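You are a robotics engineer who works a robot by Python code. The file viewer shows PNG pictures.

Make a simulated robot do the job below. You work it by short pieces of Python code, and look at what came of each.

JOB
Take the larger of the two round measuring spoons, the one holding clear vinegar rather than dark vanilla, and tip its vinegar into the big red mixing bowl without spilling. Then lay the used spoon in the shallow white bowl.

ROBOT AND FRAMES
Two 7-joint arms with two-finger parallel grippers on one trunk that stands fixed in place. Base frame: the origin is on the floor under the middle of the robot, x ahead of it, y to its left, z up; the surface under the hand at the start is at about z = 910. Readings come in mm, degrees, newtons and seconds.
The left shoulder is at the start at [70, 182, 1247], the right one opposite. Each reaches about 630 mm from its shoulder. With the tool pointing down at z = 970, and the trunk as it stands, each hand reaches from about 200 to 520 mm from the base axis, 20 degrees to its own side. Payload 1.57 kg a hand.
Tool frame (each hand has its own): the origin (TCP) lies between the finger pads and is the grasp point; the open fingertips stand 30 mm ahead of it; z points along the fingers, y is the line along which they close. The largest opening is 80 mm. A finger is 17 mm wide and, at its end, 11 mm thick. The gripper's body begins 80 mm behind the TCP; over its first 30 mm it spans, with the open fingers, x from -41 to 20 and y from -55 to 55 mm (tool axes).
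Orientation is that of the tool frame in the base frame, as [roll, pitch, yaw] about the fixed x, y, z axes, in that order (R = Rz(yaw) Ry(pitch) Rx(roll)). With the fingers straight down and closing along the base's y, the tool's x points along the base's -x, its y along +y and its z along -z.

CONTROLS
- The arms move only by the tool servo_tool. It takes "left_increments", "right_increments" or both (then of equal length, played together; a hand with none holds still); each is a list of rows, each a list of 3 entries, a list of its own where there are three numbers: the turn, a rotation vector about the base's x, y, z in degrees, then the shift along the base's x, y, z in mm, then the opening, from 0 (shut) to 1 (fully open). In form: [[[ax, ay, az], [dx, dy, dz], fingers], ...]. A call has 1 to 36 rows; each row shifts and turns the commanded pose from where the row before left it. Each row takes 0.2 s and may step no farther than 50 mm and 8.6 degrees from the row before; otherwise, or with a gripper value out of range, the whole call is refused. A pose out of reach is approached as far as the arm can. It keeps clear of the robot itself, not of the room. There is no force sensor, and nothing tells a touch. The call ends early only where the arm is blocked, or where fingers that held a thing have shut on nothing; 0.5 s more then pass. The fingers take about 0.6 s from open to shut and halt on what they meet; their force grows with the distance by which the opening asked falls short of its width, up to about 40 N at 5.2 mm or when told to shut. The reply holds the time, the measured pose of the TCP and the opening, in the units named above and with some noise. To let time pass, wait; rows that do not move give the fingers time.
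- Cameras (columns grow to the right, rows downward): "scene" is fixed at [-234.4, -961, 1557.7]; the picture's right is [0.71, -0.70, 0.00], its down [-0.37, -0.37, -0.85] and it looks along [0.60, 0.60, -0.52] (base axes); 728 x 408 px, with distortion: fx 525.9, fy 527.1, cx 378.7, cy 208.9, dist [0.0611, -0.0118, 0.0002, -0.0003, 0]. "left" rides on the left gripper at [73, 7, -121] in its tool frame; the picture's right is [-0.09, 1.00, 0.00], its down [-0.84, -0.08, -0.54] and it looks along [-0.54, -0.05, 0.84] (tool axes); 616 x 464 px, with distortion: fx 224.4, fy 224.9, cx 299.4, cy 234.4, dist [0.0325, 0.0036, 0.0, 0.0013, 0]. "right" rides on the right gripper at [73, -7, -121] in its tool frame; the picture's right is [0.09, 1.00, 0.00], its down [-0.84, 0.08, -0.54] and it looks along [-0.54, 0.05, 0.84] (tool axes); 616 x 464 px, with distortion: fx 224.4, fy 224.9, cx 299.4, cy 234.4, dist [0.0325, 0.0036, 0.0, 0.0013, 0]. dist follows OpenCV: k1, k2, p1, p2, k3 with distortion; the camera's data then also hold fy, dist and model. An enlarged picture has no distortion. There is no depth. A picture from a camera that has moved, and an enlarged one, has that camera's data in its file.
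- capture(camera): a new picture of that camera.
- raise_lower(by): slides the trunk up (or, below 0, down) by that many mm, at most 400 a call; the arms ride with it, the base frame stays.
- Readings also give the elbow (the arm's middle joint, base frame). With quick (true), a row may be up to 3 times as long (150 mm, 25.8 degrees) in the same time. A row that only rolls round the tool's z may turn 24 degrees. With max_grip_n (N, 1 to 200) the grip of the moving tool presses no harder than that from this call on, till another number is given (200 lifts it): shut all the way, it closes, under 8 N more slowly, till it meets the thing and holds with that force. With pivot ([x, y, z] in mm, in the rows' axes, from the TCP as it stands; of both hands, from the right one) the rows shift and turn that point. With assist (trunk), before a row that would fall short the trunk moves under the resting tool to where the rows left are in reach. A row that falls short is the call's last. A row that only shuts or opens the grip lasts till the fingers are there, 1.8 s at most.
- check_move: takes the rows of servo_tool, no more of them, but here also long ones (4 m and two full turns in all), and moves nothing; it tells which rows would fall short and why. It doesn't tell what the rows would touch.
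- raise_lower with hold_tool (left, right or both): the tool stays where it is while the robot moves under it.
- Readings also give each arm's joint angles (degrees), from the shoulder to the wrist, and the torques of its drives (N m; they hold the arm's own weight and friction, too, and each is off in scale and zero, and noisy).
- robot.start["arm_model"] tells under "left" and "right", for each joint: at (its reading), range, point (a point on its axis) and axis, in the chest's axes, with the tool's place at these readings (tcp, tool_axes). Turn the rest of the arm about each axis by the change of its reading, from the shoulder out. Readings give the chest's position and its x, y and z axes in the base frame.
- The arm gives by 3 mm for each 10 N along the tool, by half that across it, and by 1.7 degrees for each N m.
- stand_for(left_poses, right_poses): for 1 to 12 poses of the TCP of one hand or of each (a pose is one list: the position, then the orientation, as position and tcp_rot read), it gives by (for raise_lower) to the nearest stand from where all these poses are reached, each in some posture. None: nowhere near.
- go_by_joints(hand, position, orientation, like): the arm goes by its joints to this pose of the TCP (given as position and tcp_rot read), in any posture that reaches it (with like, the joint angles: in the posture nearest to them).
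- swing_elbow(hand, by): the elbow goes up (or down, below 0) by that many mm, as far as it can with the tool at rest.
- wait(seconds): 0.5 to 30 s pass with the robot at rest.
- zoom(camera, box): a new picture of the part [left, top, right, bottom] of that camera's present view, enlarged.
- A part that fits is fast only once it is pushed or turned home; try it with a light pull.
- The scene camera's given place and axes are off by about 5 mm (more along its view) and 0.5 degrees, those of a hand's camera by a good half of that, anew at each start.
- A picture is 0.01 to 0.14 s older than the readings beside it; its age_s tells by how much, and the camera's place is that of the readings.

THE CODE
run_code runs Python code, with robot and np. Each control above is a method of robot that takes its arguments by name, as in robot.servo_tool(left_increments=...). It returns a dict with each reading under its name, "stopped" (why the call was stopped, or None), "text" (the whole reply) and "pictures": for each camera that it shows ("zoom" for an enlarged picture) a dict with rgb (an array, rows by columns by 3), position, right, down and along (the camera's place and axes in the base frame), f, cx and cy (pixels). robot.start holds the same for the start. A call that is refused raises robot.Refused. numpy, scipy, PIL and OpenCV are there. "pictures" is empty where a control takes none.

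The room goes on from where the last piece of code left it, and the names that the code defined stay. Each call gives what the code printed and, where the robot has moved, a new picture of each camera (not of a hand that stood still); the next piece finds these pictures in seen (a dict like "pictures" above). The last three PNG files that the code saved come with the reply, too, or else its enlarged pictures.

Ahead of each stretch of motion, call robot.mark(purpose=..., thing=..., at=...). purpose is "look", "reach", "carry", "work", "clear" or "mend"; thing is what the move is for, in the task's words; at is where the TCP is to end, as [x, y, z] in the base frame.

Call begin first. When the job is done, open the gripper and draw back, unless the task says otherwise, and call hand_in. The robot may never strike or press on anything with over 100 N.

Request:
begin()

```text
The code runs in /workdir/runs/start0.
clock: 0.0
left_position: [328.8, -31.4, 1280.6]
left_tcp_rot: [-180.0, 0.0, -179.9]
left_opening: 80.2
left_joint angles: [134.2, -12.5, -91.6, 38.4, -52.0, 115.1, -120.7]
left_joint torques: [4.76, 2.41, 1.43, -1.39, 0.04, 0.02, -0.02]
left_elbow: [222.1, 111.2, 1392.3]
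right_position: [270.7, -343.7, 1256.0]
right_tcp_rot: [-179.8, -0.1, -179.9]
right_opening: 80.1
right_joint angles: [123.2, -10.5, 70.1, 87.4, 55.5, 113.6, 89.6]
right_joint torques: [4.66, -0.89, -2.25, -1.49, 0.0, 0.01, 0.0]
right_elbow: [250.1, -163.4, 1372.3]
trunk travel left (down, up): [-885.0, 55.0]
chest position: [2.2, -2.1, 1247.6]
chest axes: [[1.0, 0.0002, -0.0024], [-0.0002, 1.0, 0.0015], [0.0024, -0.0015, 1.0]]
at 0 s; pictures: scene, right, left
```

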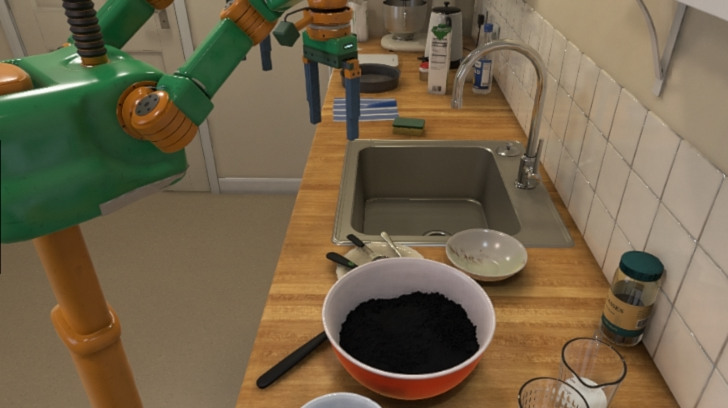

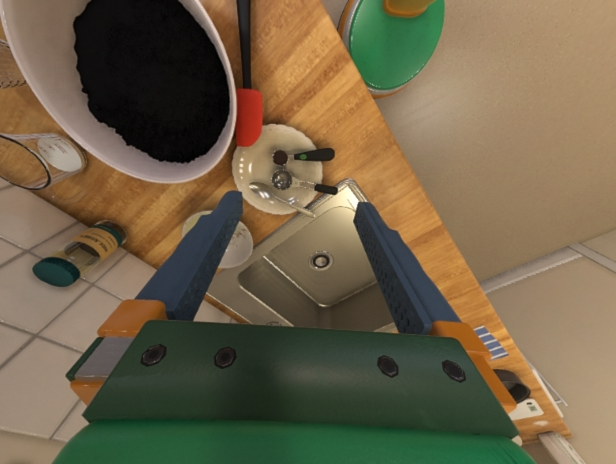

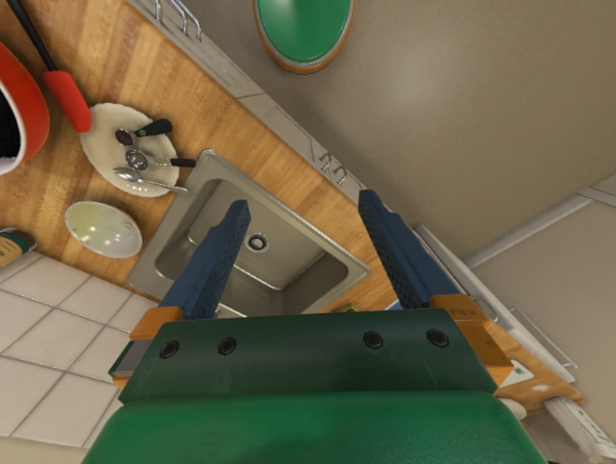

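```python
print(robot.start.keys())
print(robot.start['arm_model'])
for k,p in robot.start['pictures'].items():
    print(k,{a:b for a,b in p.items() if a!='rgb'})
zs=robot.zoom(camera='scene',box=[310,205,450,295])
zr=robot.zoom(camera='right',box=[225,115,355,225])
zl=robot.zoom(camera='left',box=[70,95,210,205])
for z in (zs,zr,zl):
    p=z['pictures']['zoom'];print(p['rgb'].shape,{a:b for a,b in p.items() if a!='rgb'})
print(zl['text'])
```

```text
dict_keys(['stopped', 'text', 'clock', 'left_position', 'left_tcp_rot', 'left_opening', 'left_joint angles', 'left_joint torques', 'left_elbow', 'right_position', 'right_tcp_rot', 'right_opening', 'right_joint angles', 'right_joint torques', 'right_elbow', 'trunk travel left (down, up)', 'chest position', 'chest axes', 'pictures', 'arm_model'])
{'left': {'at': [134.23, -12.52, -91.64, 38.43, -51.97, 115.08, -120.75], 'range': [[-66.0, 170.0], [-23.0, 147.0], [-147.0, 147.0], [2.0, 144.0], [-164.0, 164.0], [-115.0, 115.0], [-172.0, 172.0]], 'point': [[67.0, 131.6, -0.2], [67.0, 183.9, -0.3], [112.8, 169.8, 44.4], [216.4, 114.9, 145.0], [258.4, 79.0, 185.2], [321.8, -27.3, 244.0], [322.1, -27.6, 189.0]], 'axis': [[0.0, -1.0, 0.0015], [-0.6993, 0.0011, 0.7149], [-0.6979, 0.2157, -0.683], [0.7034, 0.0268, -0.7103], [-0.4629, 0.7756, -0.4291], [0.8583, 0.5132, 0.0019], [-0.0046, 0.004, 1.0]], 'slides': [False, False, False, False, False, False, False], 'tcp': [322.8, -28.2, 34.0], 'tool_axes': [[-1.0, -0.0023, -0.0046], [-0.0023, 1.0, -0.004], [0.0046, -0.004, -1.0]]}, 'right': {'at': [123.18, -10.52, 70.09, 87.4, 55.5, 113.56, 89.64], 'range': [[-66.0, 170.0], [-23.0, 147.0], [-147.0, 147.0], [2.0, 144.0], [-164.0, 164.0], [-115.0, 115.0], [-172.0, 172.0]], 'point': [[67.0, -127.9, 0.2], [67.0, -180.2, 0.2], [120.9, -168.2, 35.6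], [245.5, -160.8, 126.6], [263.5, -214.8, 164.4], [262.6, -340.1, 219.8], [262.9, -340.4, 164.8]], 'axis': [[0.0, -1.0, 0.0015], [0.5493, -0.0012, -0.8356], [0.8216, 0.1834, 0.5398], [0.5684, -0.3359, -0.751], [-0.0063, -0.9146, 0.4043], [1.0, -0.0048, 0.0048], [0.0048, -0.0051, -1.0]], 'slides': [False, False, False, False, False, False, False], 'tcp': [263.6, -341.2, 9.8], 'tool_axes': [[-1.0, -0.0015, -0.0048], [-0.0015, 1.0, -0.0051], [0.0048, -0.0051, -1.0]]}}
scene {'position': array([-234.4, -961. , 1557.7]), 'right': array([ 0.7093, -0.7049,  0.    ]), 'down': array([-0.3695, -0.3718, -0.8516]), 'along': array([ 0.6003,  0.6041, -0.5242]), 'f': 525.9, 'cx': 378.7, 'cy': 208.9, 'fy': 527.1, 'dist': array([ 0.0611, -0.0118,  0.0002, -0.0003,  0.    ]), 'model': 'radial', 'age_s': 0.065}
right {'position': array([ 195.9, -351.3, 1376.2]), 'right': array([-0.0943,  0.9955, -0.0019]), 'down': array([0.837 , 0.0803, 0.5414]), 'along': array([ 0.5391,  0.0494, -0.8408]), 'f': 224.4, 'cx': 299.4, 'cy': 234.4, 'fy': 224.9, 'dist': array([0.0325, 0.0036, 0.    , 0.0013, 0.    ]), 'model': 'radial', 'age_s': 0.022}
left {'position': array([ 255.3,  -24.3, 1400.4]), 'right': array([8.880e-02, 9.961e-01, 6.000e-04]), 'down': array([ 0.837, -0.075,  0.542]), 'along': array([ 0.5399, -0.0476, -0.8404]), 'f': 224.4, 'cx': 299.4, 'cy': 234.4, 'fy': 224.9, 'dist': array([0.0325, 0.0036, 0.    , 0.0013, 0.    ]), 'model': 'radial', 'age_s': 0.028}
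(409, 728, 3) {'position': array([-234.4, -961. , 1557.7]), 'right': array([ 0.7093, -0.7049,  0.    ]), 'down': array([-0.3695, -0.3718, -0.8516]), 'along': array([ 0.6003,  0.6041, -0.5242]), 'f': 2398.0, 'cx': 358.0, 'cy': 17.5, 'age_s': 0.065}
(462, 616, 3) {'position': array([ 195.9, -351.3, 1376.2]), 'right': array([-0.0943,  0.9955, -0.0019]), 'down': array([0.837 , 0.0803, 0.5414]), 'along': array([ 0.5391,  0.0494, -0.8408]), 'f': 954.2, 'cx': 347.9, 'cy': 501.8, 'age_s': 0.022}
(462, 616, 3) {'position': array([ 255.3,  -24.3, 1400.4]), 'right': array([8.880e-02, 9.961e-01, 6.000e-04]), 'down': array([ 0.837, -0.075,  0.542]), 'along': array([ 0.5399, -0.0476, -0.8404]), 'f': 956.9, 'cx': 969.5, 'cy': 583.1, 'age_s': 0.028}
4.26 times; it has an f, cx and cy of its own
at 0 s; pictures: 002_zoom.png, 003_zoom.png, 004_zoom.png
```

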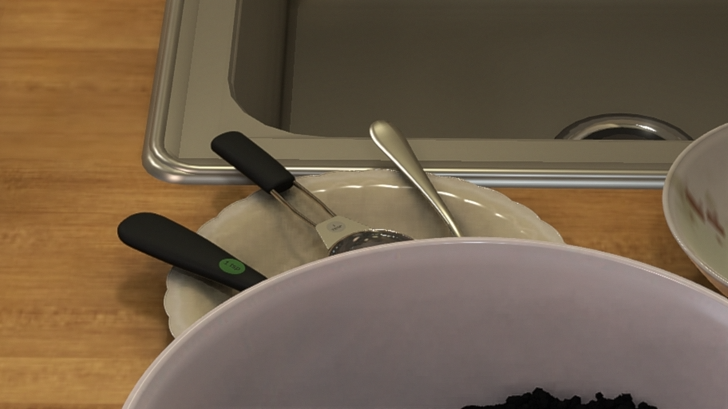

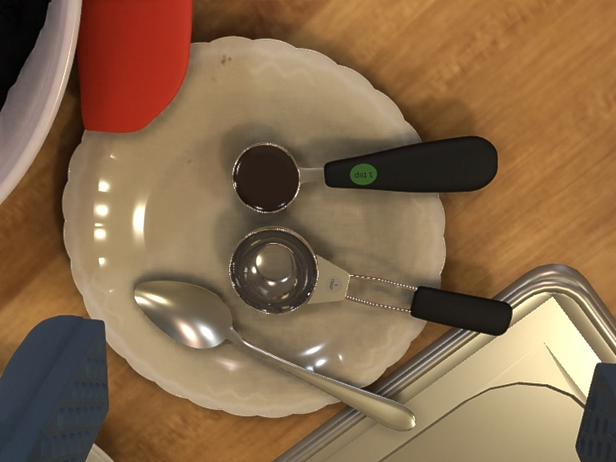

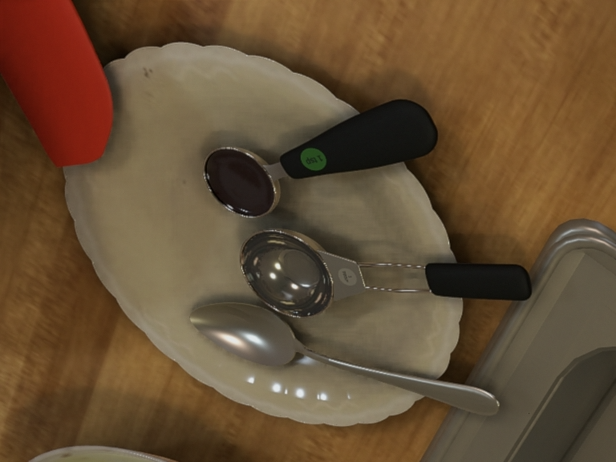

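```python
import cv2
from PIL import Image
from scipy.spatial.transform import Rotation as Rot
def ray(p,u,v):
    if 'dist' in p and p.get('dist') is not None:
        K=np.array([[p['f'],0,p['cx']],[0,p.get('fy',p['f']),p['cy']],[0,0,1]])
        x,y=cv2.undistortPoints(np.array([[[u,v]]],float),K,np.array(p['dist']))[0,0]
    else:
        x,y=(u-p['cx'])/p['f'],(v-p['cy'])/p['f']
    d=x*np.array(p['right'])+y*np.array(p['down'])+np.array(p['along'])
    return np.array(p['position'],float),d/np.linalg.norm(d)
def tri(*obs):
    A=np.zeros((3,3));b=np.zeros(3);rs=[]
    for p,u,v in obs:
        o,d=ray(p,u,v);M=np.eye(3)-np.outer(d,d);A+=M;b+=M@o;rs.append((o,M))
    X=np.linalg.solve(A,b)
    return X.round(1),[round(float(np.linalg.norm(M@(X-o))),1) for o,M in rs]
def onz(p,u,v,z):
    o,d=ray(p,u,v);return o+d*(z-o[2])/d[2]
def proj(p,X):
    X=np.atleast_2d(np.array(X,float))-p['position']
    Xc=np.stack([X@p['right'],X@p['down'],X@p['along']],1)
    K=np.array([[p['f'],0,p['cx']],[0,p.get('fy',p['f']),p['cy']],[0,0,1]])
    d=np.array(p['dist']) if p.get('dist') is not None else np.zeros(5)
    return cv2.projectPoints(Xc,np.zeros(3),np.zeros(3),K,d)[0][:,0]
def Z(cam,box): return robot.zoom(camera=cam,box=box)['pictures']['zoom']
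S0,R0,L0=[robot.start['pictures'][k] for k in ('scene','right','left')]
S1,R1,L1=[z['pictures']['zoom'] for z in (zs,zr,zl)]
print('grip end',tri((S1,222,138),(R1,511,319),(L1,530,283)))
print('grip start',tri((S1,283,186),(R1,414,302),(L1,427,278)))
print('tab',tri((S1,335,227),(R1,335,285),(L1,346,277)))
print('green',tri((S1,232,266),(R1,363,174),(L1,313,159)))
print('vanilla end',tri((S1,122,224),(R1,497,162),(L1,435,122)))
print('teaspoon end',tri((S1,376,123),(R1,415,423),(L1,499,407)))
print('cup',tri((R1,274,269),(L1,286,273)))
print('vanilla cup',tri((R1,266,178),(L1,242,182)))
print('stain',tri((R1,225,60),(L1,148,72)))
S2=Z('scene',[335,225,405,270]);R2=Z('right',[265,160,345,210]);L2=Z('left',[120,135,200,185])
```

```text
grip end (array([ 371.5, -254.6,  918.9]), [4.4, 2.1, 3.4])
grip start (array([ 365.2, -304.4,  920. ]), [3.5, 2.1, 4.3])
tab (array([ 360.4, -344. ,  920.2]), [2.9, 1.6, 3.6])
green (array([ 306.4, -335. ,  922. ]), [3.5, 0.4, 3.5])
vanilla end (array([ 296. , -273.9,  918.5]), [3.0, 0.6, 2.9])
teaspoon end (array([ 435.3, -294.7,  916.4]), [3.3, 2.1, 3.6])
cup (array([ 354.5, -373.1,  919.2]), [2.1, 2.1])
vanilla cup (array([ 313.2, -379.6,  911. ]), [2.2, 2.2])
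stain (array([ 264.3, -400.7,  908. ]), [1.8, 1.8])
at 0 s; pictures: 005_zoom.png, 006_zoom.png, 007_zoom.png
```

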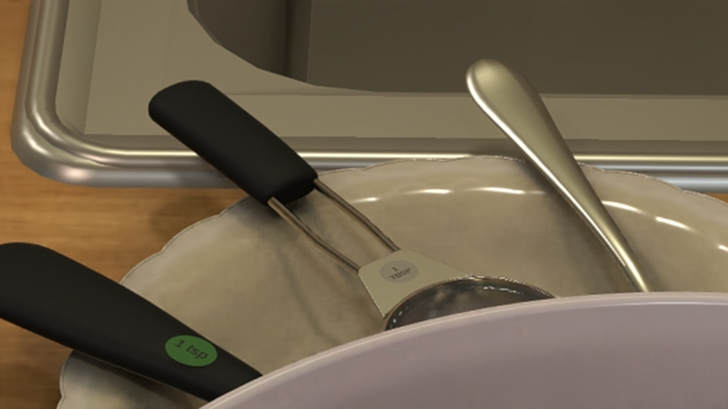

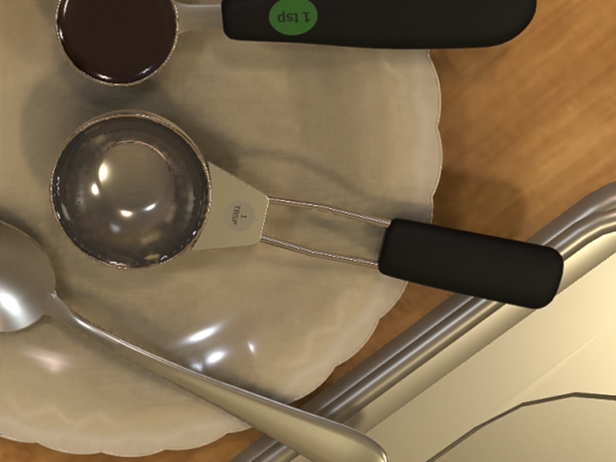

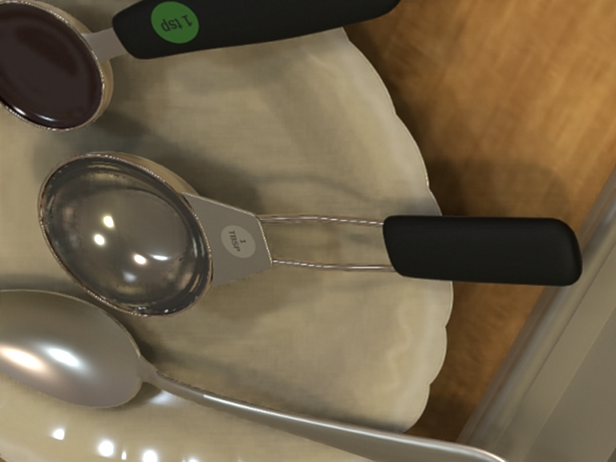

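```python
S3=Z('scene',[430,215,545,295]);R3=Z('right',[165,195,275,280]);L3=Z('left',[50,185,160,270])
```

```text
at 0 s; pictures: 008_zoom.png, 009_zoom.png, 010_zoom.png
```

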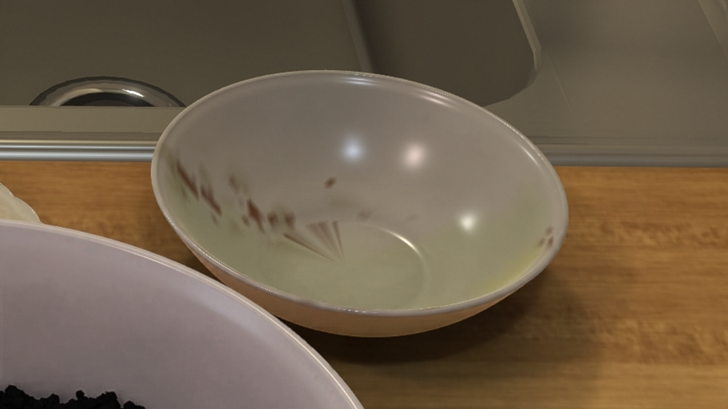

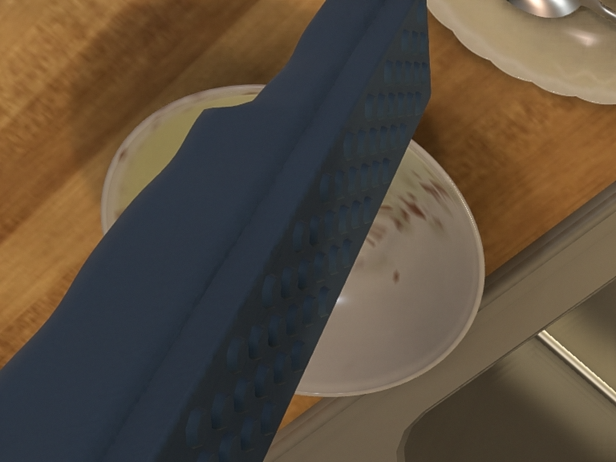

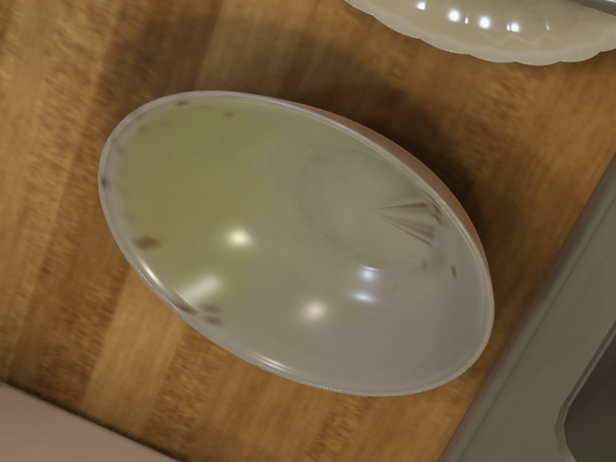

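```python
S4=Z('scene',[240,225,580,408]);R4=Z('right',[0,0,280,210]);L4=Z('left',[0,0,280,210])
```

```text
at 0 s; pictures: 011_zoom.png, 012_zoom.png, 013_zoom.png
```

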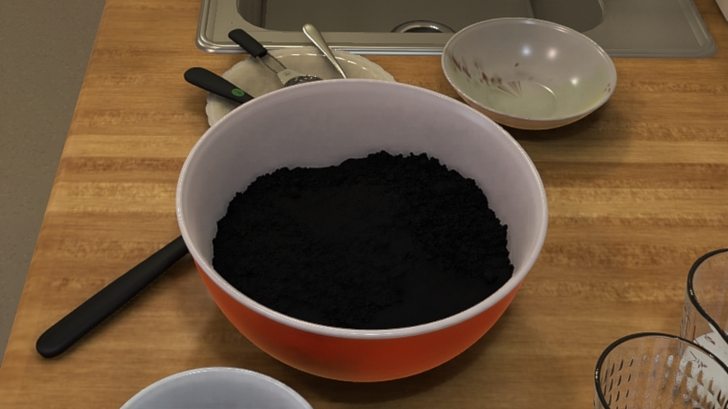

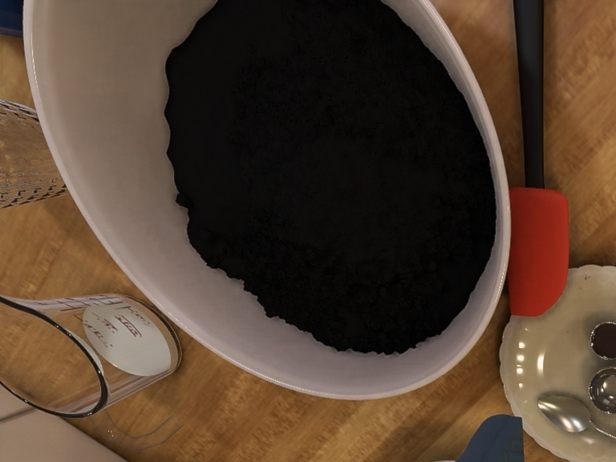

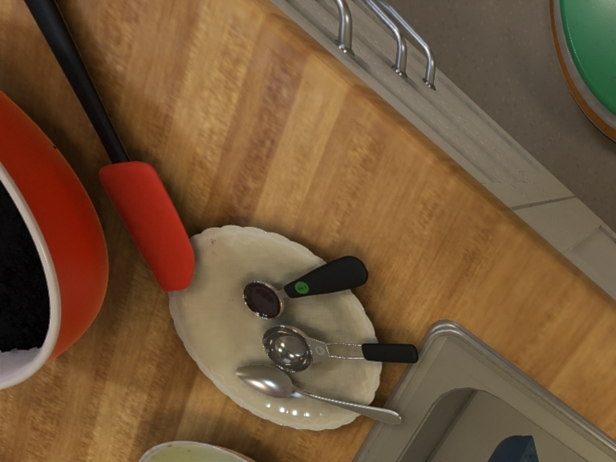

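```python
from scipy.optimize import least_squares
def adj(p,d):
    q=dict(p);Rm=Rot.from_rotvec(np.radians(d[3:])).as_matrix()
    q['position']=np.array(p['position'])+d[:3]
    for k in('right','down','along'):q[k]=Rm@np.array(p[k])
    return q
pts={
'tab':[('S',S2,398,271),('R',R2,237,215),('L',L2,237,241)],
'green':[('S',S2,191,350),('R',R2,293,17),('L',L2,175,22)],
'wireA_tab':[('S',S2,360,270),('R',R2,269,199),('L',L2,258,218)],
'wireB_tab':[('S',S2,397,250),('R',R2,262,239),('L',L2,272,263)],
'wireA_grip':[('S',S2,271,201),('R',R2,388,225),('L',L2,384,222)],
'wireB_grip':[('S',S2,315,181),('R',R2,379,264)],
'stain':[('R',R1,225,60),('L',L1,148,72)],
'bowlspot':[('S',S3,330,182),('R',R3,396,276),('L',L3,454,271)],
'bowlcentre':[('S',S3,343,266),('L',L3,368,209)],
'bowlspot2':[('S',S3,549,231),('L',L3,211,308)],
}
circ={
'red':[('S',S4,177,200),('S',S4,548,215),('S',S4,360,79),('S',S4,370,337),('S',S4,245,103),('S',S4,475,110),('S',S4,502,296),('S',S4,230,292),('R',R4,511,230),('R',R4,355,399),('R',R4,23,30),('R',R4,68,190),('R',R4,180,329),('R',R4,470,70),('R',R4,470,350),('L',L4,61,310),('L',L4,10,387),('L',L4,0,163)],
'white':[('S',S3,151,175),('S',S3,568,212),('S',S3,320,70),('S',S3,390,316),('S',S3,484,108),('S',S3,186,107),('L',L3,98,175),('L',L3,494,310),('L',L3,210,91),('L',L3,375,396),('L',L3,185,321),('R',R3,485,270),('R',R3,101,205),('R',R3,240,85),('R',R3,330,397)],
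'plate':[('R',R1,63,225),('R',R1,445,230),('R',R1,255,38),('R',R1,270,417),('L',L1,175,42),('L',L1,463,310),('L',L1,335,425),('L',L1,65,180),('S',S1,165,298),('S',S1,375,169),('S',S1,545,222)],
'cup':[('R',R2,51,190),('R',R2,212,190),('R',R2,131,111),('R',R2,131,269),('L',L2,39,205),('L',L2,213,268),('L',L2,98,153),('L',L2,155,316),('S',S2,480,277),('S',S2,385,325),('S',S2,553,296)],
}
def bundle(pts,circ,cams,c0,sig):
    pn=list(pts);cn=list(circ)
    x0=np.concatenate([np.zeros(6*len(cams))]+[tri(*[o[1:] for o in pts[k]])[0] for k in pn]+[c0[k] for k in cn])
    def res(x):
        D={c:x[6*i:6*i+6] for i,c in enumerate(cams)};r=[]
        for c in cams:r+=list(D[c]/np.array([sig[c][0]]*3+[sig[c][1]]*3))
        i=6*len(cams)
        for k in pn:
            X=x[i:i+3];i+=3
            for c,p,u,v in pts[k]:
                o,d=ray(adj(p,D[c]),u,v);r+=list(np.cross(X-o,d)/0.5)
        for k in cn:
            C=x[i:i+4];i+=4
            for c,p,u,v in circ[k]:
                X=onz(adj(p,D[c]),u,v,C[2]);r.append((np.linalg.norm(X[:2]-C[:2])-C[3])/1.0)
        return np.array(r)
    s=least_squares(res,x0,loss='soft_l1');x=s.x
    cov=np.sqrt(np.diag(np.linalg.inv(s.jac.T@s.jac)))
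    out={}
    for i,c in enumerate(cams):print(c,x[6*i:6*i+6].round(2));out[c]=x[6*i:6*i+6]
    i=6*len(cams)
    for k in pn:print(k,x[i:i+3].round(1),cov[i:i+3].round(1));out[k]=x[i:i+3];i+=3
    for k in cn:print(k,x[i:i+4].round(1),cov[i:i+4].round(1));out[k]=x[i:i+4];i+=4
    print('cost',s.cost,len(s.fun),len(x),np.abs(s.fun).max())
    return out
c0={'red':[250,-560,1020,125],'white':[480,-480,950,80],'plate':[340,-380,920,90],'cup':[355,-373,920,20]}
B=bundle(pts,circ,['S','R','L'],c0,{'S':(5,.5),'R':(3,.35),'L':(3,.35)})
```

```text
S [ 0.81  1.22  2.36  0.11 -0.06  0.31]
R [ 0.1  -0.36 -4.69  0.06 -0.04 -0.29]
L [-0.39 -0.07  2.17 -0.63 -0.11  0.06]
tab [ 356.5 -344.9  930.2] [3.  2.6 5.9]
green [ 303.7 -335.5  931.7] [2.8 2.6 5.8]
wireA_tab [ 351.7 -337.3  929.1] [3.  2.6 5.9]
wireB_tab [ 362.8 -338.1  929.5] [3.  2.7 5.9]
wireA_grip [ 355.5 -304.8  929.2] [3.  2.7 5.9]
wireB_grip [ 367.3 -306.1  929.3] [3.1 2.7 6.1]
stain [ 263.4 -399.2  922.5] [2.8 2.6 6.1]
bowlspot [ 534.4 -477.8  918.7] [4.  3.  6.3]
bowlcentre [ 502.5 -508.5  910.8] [3.9 3.1 6.4]
bowlspot2 [ 530.6 -575.1  945.6] [4.1 3.4 6.4]
red [ 217.2 -564.2 1017.3  128.8] [2.7 2.8 5.1 0.9]
white [ 502.4 -510.1  950.8   78.7] [3.9 3.1 6.1 0.6]
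plate [ 344.5 -383.1  921.9   91.1] [3.1 2.7 6.2 0.8]
cup [ 353.  -373.6  929.8   21.3] [3.  2.7 5.9 0.4]
cost 19.149487358090074 151 64 5.5086766154253155
at 0 s; pictures: none, as the robot has not moved
```

```python
np.set_printoptions(suppress=True,precision=2,linewidth=160)
Ra=lambda p:adj(p,B['R']);La=lambda p:adj(p,B['L']);Sa=lambda p:adj(p,B['S'])
for uv in [(560,279),(383,246),(480,233),(468,294)]:print('grip',uv,onz(Ra(R2),*uv,929.3))
for uv in [(581,252),(480,217),(480,283)]:print('gripL',uv,onz(La(L2),*uv,929.3))
for uv in [(275,458),(420,350),(520,277),(560,265),(605,315)]:print('sink',uv,onz(Ra(R1),*uv,908))
# cocoa edge
for uv in [(380,155),(300,168),(450,170)]:
    for z in(950,960,970,980):
        X=onz(Sa(S4),*uv,z);print(uv,z,round(np.linalg.norm(X[:2]-B['red'][:2]),1),proj(Ra(R4),X))
def Rtool(head,theta):
    h=np.array([np.cos(np.radians(head)),np.sin(np.radians(head)),0]);t=np.radians(theta);up=np.array([0,0,1.])
    z=h*np.sin(t)-up*np.cos(t);x=h*np.cos(t)+up*np.sin(t)
    return Rot.from_matrix(np.stack([x,np.cross(z,x),z],1))
def pose(r):return np.array(r['right_position'],float),Rot.from_euler('xyz',r['right_tcp_rot'],degrees=True)
def rows_from(P0,Q0,seq):
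    rows=[]
    for P,Q,o in seq:
        rows.append([[float(a) for a in np.degrees((Q*Q0.inv()).as_rotvec())],[float(a) for a in P-P0],float(o)]);P0,Q0=P,Q
    return rows
def slerp(Q0,Q1,s):return Rot.from_rotvec((Q1*Q0.inv()).as_rotvec()*s)*Q0
sm=lambda t:(lambda t:t*t*(3-2*t))(np.clip(t,0,1))
mj=lambda t:(lambda t:t**3*(10-15*t+6*t*t))(np.clip(t,0,1))
def stat(rows):print(len(rows),'max turn',round(max(np.linalg.norm(r[0]) for r in rows),1),'max shift',round(max(np.linalg.norm(r[1]) for r in rows),1))
P0,Q0=pose(robot.start)
Qg=Rtool(-97,52);G=np.array([365.5,-272,929.3]);zt=Qg.apply([0,0,1])
Pg=G-20*zt;Ppre=Pg-35*zt+np.array([0,0,30])
print(Pg,Ppre,Qg.as_euler('xyz',degrees=True))
N=20
seq=[(P0+(Ppre-P0)*sm(i/N),slerp(Q0,Qg,sm(i/N)),1-0.45*sm(i/N)) for i in range(1,N+1)]
rows=rows_from(P0,Q0,seq);stat(rows)
print(robot.check_move(right_increments=rows)['text'])
# whole job, coarse
h=np.array([np.cos(np.radians(-97)),np.sin(np.radians(-97)),0])
cup_t=Qg.inv().apply(G+102*h-Pg);print(cup_t)
for sgn in(1,-1):
    s2=[seq[4],seq[9],seq[14],seq[19],(Pg,Qg,.5),(Pg+[0,0,130],Qg,.2)]
    C=np.array([222,-555,1050.]);s2.append((C-Qg.apply(cup_t),Qg,.2))
    ax=h*np.cos(np.radians(25))-np.array([0,0,1])*np.sin(np.radians(25))
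    for f in(.25,.5,.75,1):
        Q=Rot.from_rotvec(ax*np.radians(sgn*125*f))*Qg;s2.append((C-[0,0,30*f]-Q.apply(cup_t),Q,.2))
    Qw=Rtool(-65,33);Cw=np.array([504,-514,930.])
    s2.append((Cw+[0,0,120]-Qw.apply(cup_t),Qw,.2));s2.append((Cw-Qw.apply(cup_t),Qw,.2))
    print(sgn,robot.check_move(right_increments=rows_from(P0,Q0,s2)))
```

```text
grip (560, 279) [ 366.8  -256.58  929.3 ]
grip (383, 246) [ 361.81 -305.49  929.3 ]
grip (480, 233) [ 355.88 -280.18  929.3 ]
grip (468, 294) [ 373.32 -280.73  929.3 ]
gripL (581, 252) [ 367.32 -255.54  929.3 ]
gripL (480, 217) [ 356.23 -278.92  929.3 ]
gripL (480, 283) [ 373.01 -285.28  929.3 ]
sink (275, 458) [ 468.3  -368.76  908.  ]
sink (420, 350) [ 396.06 -296.2   908.  ]
sink (520, 277) [ 352.34 -251.38  908.  ]
sink (560, 265) [ 344.46 -232.69  908.  ]
sink (605, 315) [ 368.31 -204.2   908.  ]
(380, 155) 950 117.7 [[458.75 339.78]]
(380, 155) 960 106.1 [[443.43 330.36]]
(380, 155) 970 94.4 [[427.03 320.28]]
(380, 155) 980 82.8 [[409.42 309.46]]
(300, 168) 950 108.3 [[496.81 264.9 ]]
(300, 168) 960 97.9 [[480.99 253.34]]
(300, 168) 970 87.8 [[464.01 240.94]]
(300, 168) 980 78.0 [[445.72 227.58]]
(450, 170) 950 124.6 [[398.96 366.69]]
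(450, 170) 960 114.6 [[383.07 357.99]]
(450, 170) 970 104.9 [[366.08 348.69]]
(450, 170) 980 95.7 [[347.85 338.72]]
[ 367.42 -256.36  941.61] [ 370.78 -228.98  993.16] [-180.  -52.  -97.]
20 max turn 7.1 max shift 22.7
right hand would fall short: row 8, 9, 10, 11, 12, 13, 14, 15, 16, 17, 18, 19 (row 8: joint 2, 6 at its end (1 is at the shoulder); short by 18.0 mm and 5.0 degrees; another posture of the arm reaches the last pose; with assist the robot looks for a place from which the rows are in reach)
[ 62.8    0.   100.38]
1 {'stopped': None, 'text': 'right hand would fall short: row 2, 3, 4, 5, 6, 7 (row 2: joint 2, 6 at its end (1 is at the shoulder); short by 62.0 mm and 19.0 degrees; another posture of the arm reaches the last pose; with assist the robot looks for a place from which the rows are in reach)', 'right hand would fall short': 'row 2, 3, 4, 5, 6, 7 (row 2: joint 2, 6 at its end (1 is at the shoulder); short by 62.0 mm and 19.0 degrees; another posture of the arm reaches the last pose; with assist the robot looks for a place from which the rows are in reach)', 'pictures': {}}
-1 {'stopped': None, 'text': 'right hand would fall short: row 2, 3, 4, 5, 6, 7 (row 2: joint 2, 6 at its end (1 is at the shoulder); short by 62.0 mm and 19.0 degrees; another posture of the arm reaches the last pose; with assist the robot looks for a place from which the rows are in reach)', 'right hand would fall short': 'row 2, 3, 4, 5, 6, 7 (row 2: joint 2, 6 at its end (1 is at the shoulder); short by 62.0 mm and 19.0 degrees; another posture of the arm reaches the last pose; with assist the robot looks for a place from which the rows are in reach)', 'pictures': {}}
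at 0 s; pictures: scene
```

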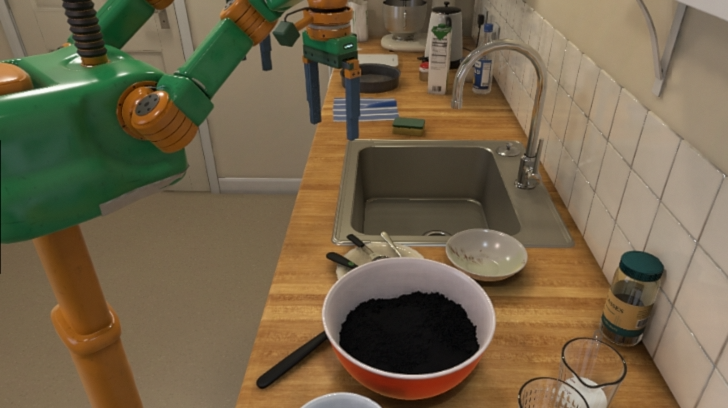

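```python
AM=robot.start['arm_model']['right']
q_at=np.array(AM['at']);rng=np.array(AM['range']);JP=np.array(AM['point']);JA=np.array(AM['axis']);JA/=np.linalg.norm(JA,axis=1)[:,None]
chest=np.array(robot.start['chest position']);CA=np.array(robot.start['chest axes']).T
T0=np.array(AM['tool_axes']).T
def fk(q,dz=0,full=False):
    Rm=np.eye(3);t=np.zeros(3);ps=[];axs=[]
    Rs=Rot.from_rotvec(JA*np.radians(np.array(q)-q_at)[:,None]).as_matrix()
    for i in range(7):
        ps.append(Rm@JP[i]+t);axs.append(Rm@JA[i])
        t=t+Rm@(JP[i]-Rs[i]@JP[i]);Rm=Rm@Rs[i]
    c=chest+[0,0,dz]
    P=CA@(Rm@np.array(AM['tcp'])+t)+c;Q=Rot.from_matrix(CA@Rm@T0)
    if full:return P,Q,np.array(ps)@CA.T+c,np.array(axs)@CA.T
    return P,Q
def ik(P,Q,q0,dz=0,it=60,lim=True,null=0.0):
    q=np.array(q0,float)
    for k in range(it):
        p,R_,ps,axs=fk(q,dz,True)
        e=np.concatenate([(P-p)/200,(Q*R_.inv()).as_rotvec()])
        J=np.concatenate([np.cross(axs,p-ps).T/200,axs.T])
        Jp=J.T@np.linalg.inv(J@J.T+1e-4*np.eye(6))
        dq=np.degrees(Jp@e)
        if null and k<it-5:
            u=(q-rng.mean(1))/(np.diff(rng)[:,0]/2);dq+=(np.eye(7)-Jp@J)@(-null*u**7)
        m=np.abs(dq).max()
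        if m>20:dq*=20/m
        q+=dq
        if lim:q=np.clip(q,rng[:,0],rng[:,1])
        if m<1e-3:break
    return q,np.linalg.norm(e)*200
def margin(q):return np.minimum(q-rng[:,0],rng[:,1]-q).min()
def allsol(P,Q,dz=0,n=40):
    rs=np.random.RandomState(0);out=[]
    for k in range(n):
        q,e=ik(P,Q,rs.uniform(rng[:,0],rng[:,1]),dz,null=15)
        if e<1 and not any(np.abs(q-o).max()<15 for o in out):out.append(q)
    out.sort(key=lambda q:-margin(q))
    for q in out:print('   ',q.round(0),'m',round(margin(q)),'elbow',fk(q,dz,True)[2][3].round(0))
    return out
print(fk(q_at,0,True)[0],fk(q_at,0,True)[2][3])
for th in(25,40,52):
    Q=Rtool(-97,th);print(th);allsol(G-20*Q.apply([0,0,1]),Q)
for th in(0,15,25,35,45):
    Q=Rtool(-97,th);P=G-20*Q.apply([0,0,1])
    seq=[(P0+(P-P0)*sm(i/N),slerp(Q0,Q,sm(i/N)),1) for i in range(1,N+1)]
    print(th,robot.check_move(right_increments=rows_from(P0,Q0,seq))['text'])
```

```text
[ 265.89 -343.26 1256.26] [ 248.04 -163.04 1373.37]
25
    [  80.   41. -104.   91.   69.  -91.  -29.] m 24 elbow [ 244. -310. 1211.]
    [  83.   41. -108.   91. -109.   89.  152.] m 20 elbow [ 247. -308. 1218.]
    [ 69.  42. -88.  91.  61. -99. -33.] m 16 elbow [ 235. -312. 1185.]
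    [  29.  -15.   15.   91.  -49. -108. -109.] m 7 elbow [ 191. -130. 1072.]
    [ 30. -19.  19.  91. 127. 105.  68.] m 4 elbow [ 192. -119. 1077.]
40
    [  81.   26. -115.   81.   70.  -97.  -22.] m 18 elbow [ 270. -260. 1206.]
    [  76.   28. -106.   81. -117.  102.  155.] m 13 elbow [ 265. -265. 1191.]
    [  27.  -15.    4.   80.  -58. -106.  -97.] m 8 elbow [ 184. -127. 1069.]
    [ 27. -17.   7.  81. 119. 104.  82.] m 6 elbow [ 184. -120. 1071.]
52
    [  77.   14. -120.   67.   69. -103.  -22.] m 12 elbow [ 278. -217. 1187.]
    [  73.   16. -112.   67. -118.  107.  156.] m 8 elbow [ 273. -223. 1175.]
    [  28.  -15.   -2.   67.  -65. -105.  -86.] m 8 elbow [ 187. -124. 1072.]
    [ 28. -17.   1.  67. 112. 103.  94.] m 6 elbow [ 187. -119. 1073.]
0 every row is in reach
15 every row is in reach
25 right hand would fall short: row 12, 13, 14, 15, 16, 17, 18, 19 (row 12: the arm would meet the robot's body; short by 4.0 mm and 1.0 degrees; another posture of the arm reaches the last pose; with assist the robot looks for a place from which the rows are in reach)
35 right hand would fall short: row 11, 12, 13, 14, 15, 16, 17, 18, 19 (row 11: the arm would meet the robot's body; short by 23.0 mm and 6.0 degrees; another posture of the arm reaches the last pose; with assist the robot looks for a place from which the rows are in reach)
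45 right hand would fall short: row 9, 10, 11, 12, 13, 14, 15, 16, 17, 18, 19 (row 9: joint 2, 6 at its end (1 is at the shoulder); short by 13.0 mm and 3.0 degrees; another posture of the arm reaches the last pose; with assist the robot looks for a place from which the rows are in reach)
at 0 s; pictures: scene
```

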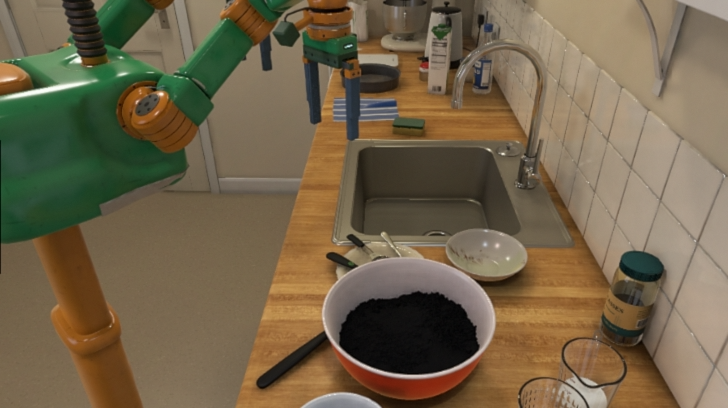

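```python
UP=np.array([0,0,1.])
def hv(head):return np.array([np.cos(np.radians(head)),np.sin(np.radians(head)),0])
def job(th,sgn,headp=-90,headw=-60,alpha=25):
    Qg=Rtool(-97,th);Pg=G-20*Qg.apply([0,0,1]);ct=Qg.inv().apply(G+102*hv(-97)-Pg);C0=G+102*hv(-97)
    keys=[('pre',C0+[3,25,50],Qg),('grasp',C0,Qg),('lift',C0+[-10,-35,125],Qg)]
    Qp=Rtool(headp,th);C=np.array([222,-555,1055.]);keys.append(('over',C,Qp))
    ax=hv(headp)*np.cos(np.radians(alpha))-UP*np.sin(np.radians(alpha))
    for f in(.5,1):keys.append(('roll',C-[0,0,35*f],Rot.from_rotvec(ax*np.radians(sgn*125*f))*Qp))
    keys.append(('unroll',C+[20,0,10],Qp))
    Qw=Rtool(headw,th-19);Cw=np.array([504,-514,930.])
    keys+= [('abovew',Cw+[-30,0,125],Qw),('place',Cw,Qw)]
    out=[]
    for (n0,c0_,q0_),(n1,c1,q1) in zip(keys[:-1],keys[1:]):
        for s in np.linspace(0,1,7)[(1 if out else 0):]:
            Q=slerp(q0_,q1,s);out.append((n1 if s==1 else (n0 if s==0 else ''),c0_+(c1-c0_)*s-Q.apply(ct),Q))
    return out
def sim(path,q,dz=0,verbose=True):
    mm=99;me=0
    for n,P,Q in path:
        q,e=ik(P,Q,q,dz,it=20,null=10);mm=min(mm,margin(q));me=max(me,e)
        if n and verbose:print('   %7s'%n,q.round(0),round(margin(q)),round(e,1),fk(q,dz,True)[2][3].round(0))
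    return round(mm,1),round(me,1)
starts={'B1':[76,28,-106,81,-117,102,155],'B2':[81,26,-115,81,70,-97,-22],'C':[27,-17,7,81,119,104,82]}
for th in(35,45,55):
    for k,q in starts.items():
        print(th,k,[sim(job(th,s),q,verbose=False) for s in(1,-1)])
for k,q in starts.items():
    for s in(1,-1):
        print(k,s);sim(job(45,s),q)
```

```text
35 B1 [(np.float64(0.0), np.float64(220.0)), (np.float64(0.0), np.float64(74.5))]
35 B2 [(np.float64(0.0), np.float64(85.9)), (np.float64(0.0), np.float64(74.5))]
35 C [(np.float64(0.0), np.float64(118.5)), (np.float64(0.2), np.float64(0.0))]
45 B1 [(np.float64(0.0), np.float64(213.7)), (np.float64(0.0), np.float64(87.6))]
45 B2 [(np.float64(0.0), np.float64(38.4)), (np.float64(0.0), np.float64(87.7))]
45 C [(np.float64(0.0), np.float64(5.9)), (np.float64(1.1), np.float64(0.0))]
55 B1 [(np.float64(0.0), np.float64(305.7)), (np.float64(0.0), np.float64(103.7))]
55 B2 [(np.float64(0.0), np.float64(29.3)), (np.float64(0.0), np.float64(103.4))]
55 C [(np.float64(1.4), np.float64(0.0)), (np.float64(1.4), np.float64(0.0))]
B1 1
       pre [  88.   19. -116.   80. -102.  106.  160.] 9 0.0 [ 282. -233. 1232.]
     grasp [  78.   22. -114.   76. -112.  101.  158.] 14 0.0 [ 273. -244. 1195.]
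      lift [ 110.   33. -126.   98.  -95.  105.  155.] 10 0.0 [ 255. -286. 1301.]
      over [  86.  100.  -96.  139. -133.  111.  125.] 4 0.0 [  55. -401. 1246.]
      roll [ 117.  110. -136.  144. -164.  103.  172.] 0 22.7 [  21. -392. 1206.]
      roll [ 141.  147. -147.  144. -164.   88.  172.] 0 213.7 [ -28. -311. 1099.]
    unroll [  82.   95.  -89.  134. -130.  113.  124.] 2 0.0 [  74. -402. 1247.]
    abovew [ 102.   66.  -94.   81. -111.   90.   73.] 25 0.0 [ 176. -373. 1268.]
     place [  81.   55.  -96.   64. -115.   67.   77.] 48 0.0 [ 209. -349. 1222.]
B1 -1
       pre [  88.   19. -116.   80. -102.  106.  160.] 9 0.0 [ 282. -233. 1232.]
     grasp [  78.   22. -114.   76. -112.  101.  158.] 14 0.0 [ 273. -244. 1195.]
      lift [ 110.   33. -126.   98.  -95.  105.  155.] 10 0.0 [ 255. -286. 1301.]
      over [  86.  100.  -96.  139. -133.  111.  125.] 4 0.0 [  55. -401. 1246.]
      roll [  60.   87.  -78.  130. -129.  115.   76.] 0 72.4 [ 100. -399. 1235.]
      roll [ 113.   70. -147.  127. -128.  115.   35.] 0 87.6 [ 157. -383. 1265.]
    unroll [  84.   95.  -90.  134. -130.  113.  124.] 2 0.0 [  74. -402. 1247.]
    abovew [ 102.   66.  -95.   81. -111.   90.   73.] 25 0.0 [ 176. -373. 1268.]
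     place [  81.   55.  -96.   64. -115.   67.   77.] 48 0.0 [ 209. -349. 1222.]
B2 1
       pre [  91.   17. -121.   80.   81. -103.  -19.] 12 0.0 [ 284. -229. 1239.]
     grasp [  80.   21. -118.   76.   70.  -99.  -21.] 16 0.0 [ 276. -241. 1201.]
      lift [ 110.   33. -127.   98.   86. -104.  -25.] 11 0.0 [ 255. -285. 1302.]
      over [  87.  100.  -97.  139.   47. -111.  -55.] 4 0.0 [  55. -401. 1245.]
      roll [ 50. 103. -80. 144.  21. -97.  16.] 0 5.5 [  50. -400. 1269.]
      roll [  38.   91.  -81.  139.   -2. -115.   81.] 0 10.8 [  83. -401. 1236.]
    unroll [  14.  102.  -26.  134.   56. -104.  -49.] 10 0.0 [  80. -398. 1286.]
    abovew [ -42.  127.   26.   81.   95.  -66. -103.] 20 0.0 [ 177. -351. 1338.]
     place [ -66.  141.   18.   64.  107.  -40. -100.] 0 38.4 [ 236. -315. 1299.]
B2 -1
       pre [  91.   17. -121.   80.   81. -103.  -19.] 12 0.0 [ 284. -229. 1239.]
     grasp [  80.   21. -118.   76.   70.  -99.  -21.] 16 0.0 [ 276. -241. 1201.]
      lift [ 110.   33. -127.   98.   86. -104.  -25.] 11 0.0 [ 255. -285. 1302.]
      over [  87.  100.  -97.  139.   47. -111.  -55.] 4 0.0 [  55. -401. 1245.]
      roll [  62.   87.  -80.  130.   51. -115. -104.] 0 71.9 [ 100. -399. 1235.]
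      roll [ 113.   70. -147.  127.   52. -115. -145.] 0 87.7 [ 157. -383. 1265.]
    unroll [  84.   95.  -91.  134.   50. -113.  -56.] 2 0.0 [  74. -402. 1247.]
    abovew [ 100.   66.  -91.   81.   68.  -91. -107.] 24 0.0 [ 177. -373. 1265.]
     place [  77.   55.  -90.   64.   62.  -69. -104.] 46 0.0 [ 208. -350. 1215.]
C 1
       pre [ 31. -22.   2.  80. 110. 112.  80.] 1 0.0 [ 194. -101. 1086.]
     grasp [ 27. -17.   4.  76. 116. 104.  87.] 6 0.0 [ 184. -119. 1071.]
      lift [ 38. -21.  11.  98. 100. 111.  53.] 2 0.0 [ 214. -107. 1101.]
      over [ 32. -12.  48. 139. 124.  95.   2.] 5 0.0 [ 196. -153. 1071.]
      roll [ 11. -10.  47. 144. 153.  85.  75.] 0 5.9 [ 124. -159. 1036.]
      roll [ -4. -16.  40. 139. 138.  54. 156.] 5 0.0 [  72. -137. 1033.]
    unroll [ 36. -11.  45. 134. 120.  96.   4.] 10 0.0 [ 208. -156. 1080.]
    abovew [ 81.  -7.  64.  81. 108.  87.  -8.] 16 0.0 [ 287. -176. 1221.]
     place [ 72.  -5.  81.  64. 108.  63.   3.] 18 0.0 [ 279. -185. 1182.]
C -1
       pre [ 31. -22.   2.  80. 110. 112.  80.] 1 0.0 [ 194. -101. 1086.]
     grasp [ 27. -17.   4.  76. 116. 104.  87.] 6 0.0 [ 184. -119. 1071.]
      lift [ 38. -21.  11.  98. 100. 111.  53.] 2 0.0 [ 214. -107. 1101.]
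      over [ 32. -12.  48. 139. 124.  95.   2.] 5 0.0 [ 196. -153. 1071.]
      roll [ 21. -10.  39. 130. 107.  92. -39.] 13 0.0 [ 163. -158. 1050.]
      roll [  3.  -4.  28. 126. 103.  86. -79.] 18 0.0 [ 100. -177. 1030.]
    unroll [ 37. -13.  46. 134. 119.  94.   3.] 10 0.0 [ 212. -150. 1084.]
    abovew [ 81.  -7.  64.  81. 108.  87.  -8.] 16 0.0 [ 287. -176. 1221.]
     place [ 72.  -5.  81.  64. 108.  63.   3.] 18 0.0 [ 279. -185. 1182.]
at 0 s; pictures: none, as the robot has not moved
```

```python
def chk(seq,P=None,Q=None):
    if P is None:P,Q=P0,Q0
    return robot.check_move(right_increments=rows_from(P,Q,seq))['text'][:230]
W0=P0-210*Q0.apply([0,0,1])
for th in(30,35,45):
    Q=Rtool(-97,th);P=G-20*Q.apply([0,0,1]);W=P-210*Q.apply([0,0,1])
    for Wm in([330,-330,1200],[280,-300,1180],[400,-300,1200]):
        Wm=np.array(Wm,float);seq=[]
        for s in np.linspace(0,1,11)[1:]:
            q=slerp(Q0,Q,s);seq.append((W0+(Wm-W0)*s+210*q.apply([0,0,1]),q,1))
        for s in np.linspace(0,1,11)[1:]:
            seq.append((Wm+(W-Wm)*s+210*Q.apply([0,0,1]),Q,1))
        print(th,Wm,W.round(0),chk(seq))
for th in(35,45,55):
    for sg in (1,-1):
        ps=[list(map(float,np.r_[P,Q.as_euler('xyz',degrees=True)])) for n,P,Q in job(th,sg) if n]
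        print(th,sg,robot.stand_for(right_poses=ps)['text'])
```

```text
30 [ 330. -330. 1200.] [ 380. -158. 1128.] right hand would fall short: row 18, 19, 20 (row 18: joint 2, 3 at its end (1 is at the shoulder); short by 18.0 mm and 0.0 degrees; another posture of the arm reaches the last pose; with assist the robot looks for a place from wh
30 [ 280. -300. 1180.] [ 380. -158. 1128.] right hand would fall short: row 16, 17, 18, 19, 20 (row 16: joint 2, 3 at its end (1 is at the shoulder); short by 9.0 mm and 0.0 degrees; another posture of the arm reaches the last pose; with assist the robot looks for a place 
30 [ 400. -300. 1200.] [ 380. -158. 1128.] right hand would fall short: row 18, 19, 20 (row 18: joint 2, 3 at its end (1 is at the shoulder); short by 12.0 mm and 0.0 degrees; another posture of the arm reaches the last pose; with assist the robot looks for a place from wh
35 [ 330. -330. 1200.] [ 382. -141. 1118.] right hand would fall short: row 17, 18, 19, 20 (row 17: joint 2, 3 at its end (1 is at the shoulder); short by 12.0 mm and 0.0 degrees; another posture of the arm reaches the last pose; with assist the robot looks for a place fro
35 [ 280. -300. 1180.] [ 382. -141. 1118.] right hand would fall short: row 15, 16, 17, 18, 19, 20 (row 15: joint 2, 3 at its end (1 is at the shoulder); short by 3.0 mm and 0.0 degrees; another posture of the arm reaches the last pose; with assist the robot looks for a pl
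35 [ 400. -300. 1200.] [ 382. -141. 1118.] right hand would fall short: row 17, 18, 19, 20 (row 17: joint 2, 3 at its end (1 is at the shoulder); short by 8.0 mm and 0.0 degrees; another posture of the arm reaches the last pose; with assist the robot looks for a place from
45 [ 330. -330. 1200.] [ 385. -111. 1092.] right hand would fall short: row 16, 17, 18, 19, 20 (row 16: joint 2, 3 at its end (1 is at the shoulder); short by 14.0 mm and 0.0 degrees; another posture of the arm reaches the last pose; with assist the robot looks for a place
45 [ 280. -300. 1180.] [ 385. -111. 1092.] right hand would fall short: row 15, 16, 17, 18, 19, 20 (row 15: joint 2, 3 at its end (1 is at the shoulder); short by 24.0 mm and 0.0 degrees; another posture of the arm reaches the last pose; with assist the robot looks for a p
45 [ 400. -300. 1200.] [ 385. -111. 1092.] right hand would fall short: row 16, 17, 18, 19, 20 (row 16: joint 2, 3 at its end (1 is at the shoulder); short by 6.0 mm and 0.0 degrees; another posture of the arm reaches the last pose; with assist the robot looks for a place 
35 1 by: None
35 -1 by: None
45 1 by: None
45 -1 by: -100.0
55 1 by: -100.0
55 -1 by: -100.0
at 0 s; pictures: scene
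```

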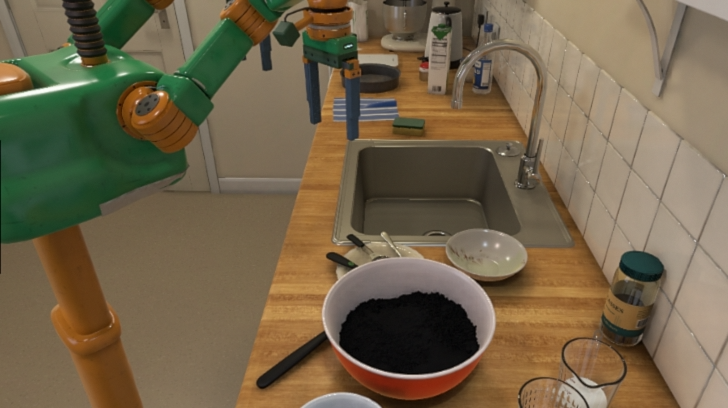

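```python
for th in(35,45):
    for hp in(-110,-125,-140):
        for al in (15,25):
            J=job(th,1,headp=hp,alpha=al)
            ps=[list(map(float,np.r_[P,Q.as_euler('xyz',degrees=True)])) for n,P,Q in J if n]
            print(th,hp,al,'B2',np.array(sim(J,starts['B2'],verbose=False)),'C',np.array(sim(J,starts['C'],verbose=False)),robot.stand_for(right_poses=ps)['text'])
for k in('B2','C'):
    print(k);sim(job(42,1,headp=-130,alpha=20,headw=-70),starts[k])
Q=Rtool(-97,42);P=G-20*Q.apply([0,0,1])+[3,25,60]
for k in('B2','C'):
    qq,e=ik(P,Q,starts[k],null=10);print(k,qq,e)
    for s in np.linspace(0,1,9):
        p,R_,ps,_=fk(q_at+(qq-q_at)*s,0,True);print('  ',p.round(0),R_.apply([0,0,1]).round(2),ps[3].round(0),ps[5].round(0))
```

```text
35 -110 15 B2 [ 0.  36.3] C [  0. 157.] by: None
35 -110 25 B2 [ 0.  56.2] C [ 0.  23.9] by: None
35 -125 15 B2 [ 0.  83.4] C [  0.  149.8] by: None
35 -125 25 B2 [ 0.  27.2] C [ 0.  85.5] by: None
35 -140 15 B2 [ 0.  11.7] C [  0.  179.7] by: None
35 -140 25 B2 [1. 0.] C [  0.  142.1] by: None
45 -110 15 B2 [ 0.  88.8] C [  0.  117.8] by: -100.0
45 -110 25 B2 [ 0.  42.8] C [ 0.  14.6] by: -100.0
45 -125 15 B2 [ 0.  23.8] C [  0.  131.7] by: 0.0
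45 -125 25 B2 [0.  8.4] C [ 0.  76.2] by: 0.0
45 -140 15 B2 [0.6 6. ] C [  0.  187.7] by: None
45 -140 25 B2 [  0. 801.] C [  0.  775.4] by: None
B2
       pre [  92.   20. -119.   83.   81. -102.  -20.] 13 0.0 [ 281. -240. 1243.]
     grasp [  81.   24. -117.   79.   70.  -98.  -22.] 17 0.0 [ 273. -252. 1206.]
      lift [ 111.   36. -125.   99.   86. -104.  -26.] 11 0.0 [ 250. -295. 1302.]
      over [ 105.   62. -120.   73.   74. -108.  -43.] 7 0.0 [ 188. -366. 1268.]
      roll [  93.   68. -114.   97.   44. -110.   25.] 5 0.0 [ 170. -377. 1244.]
      roll [  86.   49. -131.   77.   44. -115.   94.] 0 13.2 [ 224. -335. 1221.]
    unroll [ 103.   56. -117.   63.   74. -108.  -48.] 7 0.0 [ 207. -352. 1269.]
    abovew [ 106.   55. -102.   65.   75.  -90. -102.] 25 0.0 [ 209. -349. 1281.]
     place [  79.   42.  -90.   41.   68.  -72. -105.] 39 0.0 [ 243. -312. 1214.]
C
       pre [ 32. -22.   3.  83. 112. 112.  78.] 1 0.0 [ 195. -102. 1087.]
     grasp [ 27. -17.   6.  79. 118. 104.  84.] 6 0.0 [ 184. -120. 1071.]
      lift [ 40. -22.  14.  99. 101. 112.  51.] 1 0.0 [ 218. -106. 1105.]
      over [68. -2. 62. 73. 81. 89. 63.] 21 0.0 [ 277. -196. 1176.]
      roll [ 39.  -7.  43.  97. 102.  76. 118.] 16 0.0 [ 220. -171. 1089.]
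      roll [ 25.   5.  23.  77.  89.  84. 172.] 0 120.7 [ 181. -211. 1060.]
    unroll [71.  2. 60. 63. 82. 93. 67.] 22 0.0 [ 279. -209. 1188.]
    abovew [90. -5. 74. 65. 93. 82. 11.] 18 0.0 [ 289. -184. 1252.]
     place [77.  3. 83. 41. 93. 64. 29.] 26 0.0 [ 281. -216. 1199.]
B2 [  95.29   19.87 -121.73   84.4    83.99 -100.38  -19.59] 0.0011777540161015238
   [ 266. -343. 1256.] [ 0. -0. -1.] [ 248. -163. 1373.] [ 265. -342. 1466.]
   [ 206. -461. 1367.] [-0.1  -0.71 -0.7 ] [ 252. -173. 1369.] [ 226. -312. 1514.]
   [ 130. -448. 1552.] [-0.37 -0.93  0.03] [ 256. -180. 1362.] [ 208. -253. 1545.]
   [ 114. -278. 1703.] [-0.49 -0.47  0.73] [ 262. -185. 1352.] [ 218. -179. 1550.]
   [ 198.  -37. 1713.] [-0.25  0.33  0.91] [ 269. -190. 1338.] [ 251. -107. 1522.]
   [ 341.  134. 1548.] [0.2  0.89 0.42] [ 276. -198. 1321.] [ 299.  -53. 1461.]
   [ 450.  133. 1287.] [ 0.49  0.77 -0.4 ] [ 281. -208. 1300.] [ 346.  -29. 1371.]
   [ 455.  -27. 1070.] [ 0.36  0.08 -0.93] [ 283. -221. 1277.] [ 380.  -44. 1265.]
   [ 370. -234. 1004.] [-0.08 -0.66 -0.74] [ 281. -239. 1255.] [ 387.  -94. 1160.]
C [ 32.75 -22.66   3.46  84.39 110.32 112.95  75.69] 0.00326268143287779
   [ 266. -343. 1256.] [ 0. -0. -1.] [ 248. -163. 1373.] [ 265. -342. 1466.]
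   [ 283. -352. 1244.] [-0.06 -0.15 -0.99] [ 267. -156. 1338.] [ 296. -322. 1452.]
   [ 303. -356. 1230.] [-0.12 -0.28 -0.95] [ 280. -149. 1300.] [ 327. -297. 1430.]
   [ 324. -354. 1212.] [-0.16 -0.41 -0.9 ] [ 284. -141. 1260.] [ 357. -268. 1400.]
   [ 347. -346. 1186.] [-0.17 -0.52 -0.84] [ 281. -133. 1220.] [ 382. -237. 1362.]
   [ 366. -329. 1152.] [-0.16 -0.6  -0.78] [ 271. -125. 1182.] [ 400. -203. 1317.]
   [ 379. -305. 1110.] [-0.14 -0.65 -0.74] [ 252. -116. 1146.] [ 408. -167. 1266.]
   [ 382. -273. 1059.] [-0.11 -0.68 -0.73] [ 228. -108. 1115.] [ 404. -131. 1212.]
   [ 370. -234. 1004.] [-0.08 -0.66 -0.74] [ 197.  -99. 1090.] [ 387.  -94. 1160.]
at 0 s; pictures: scene
```

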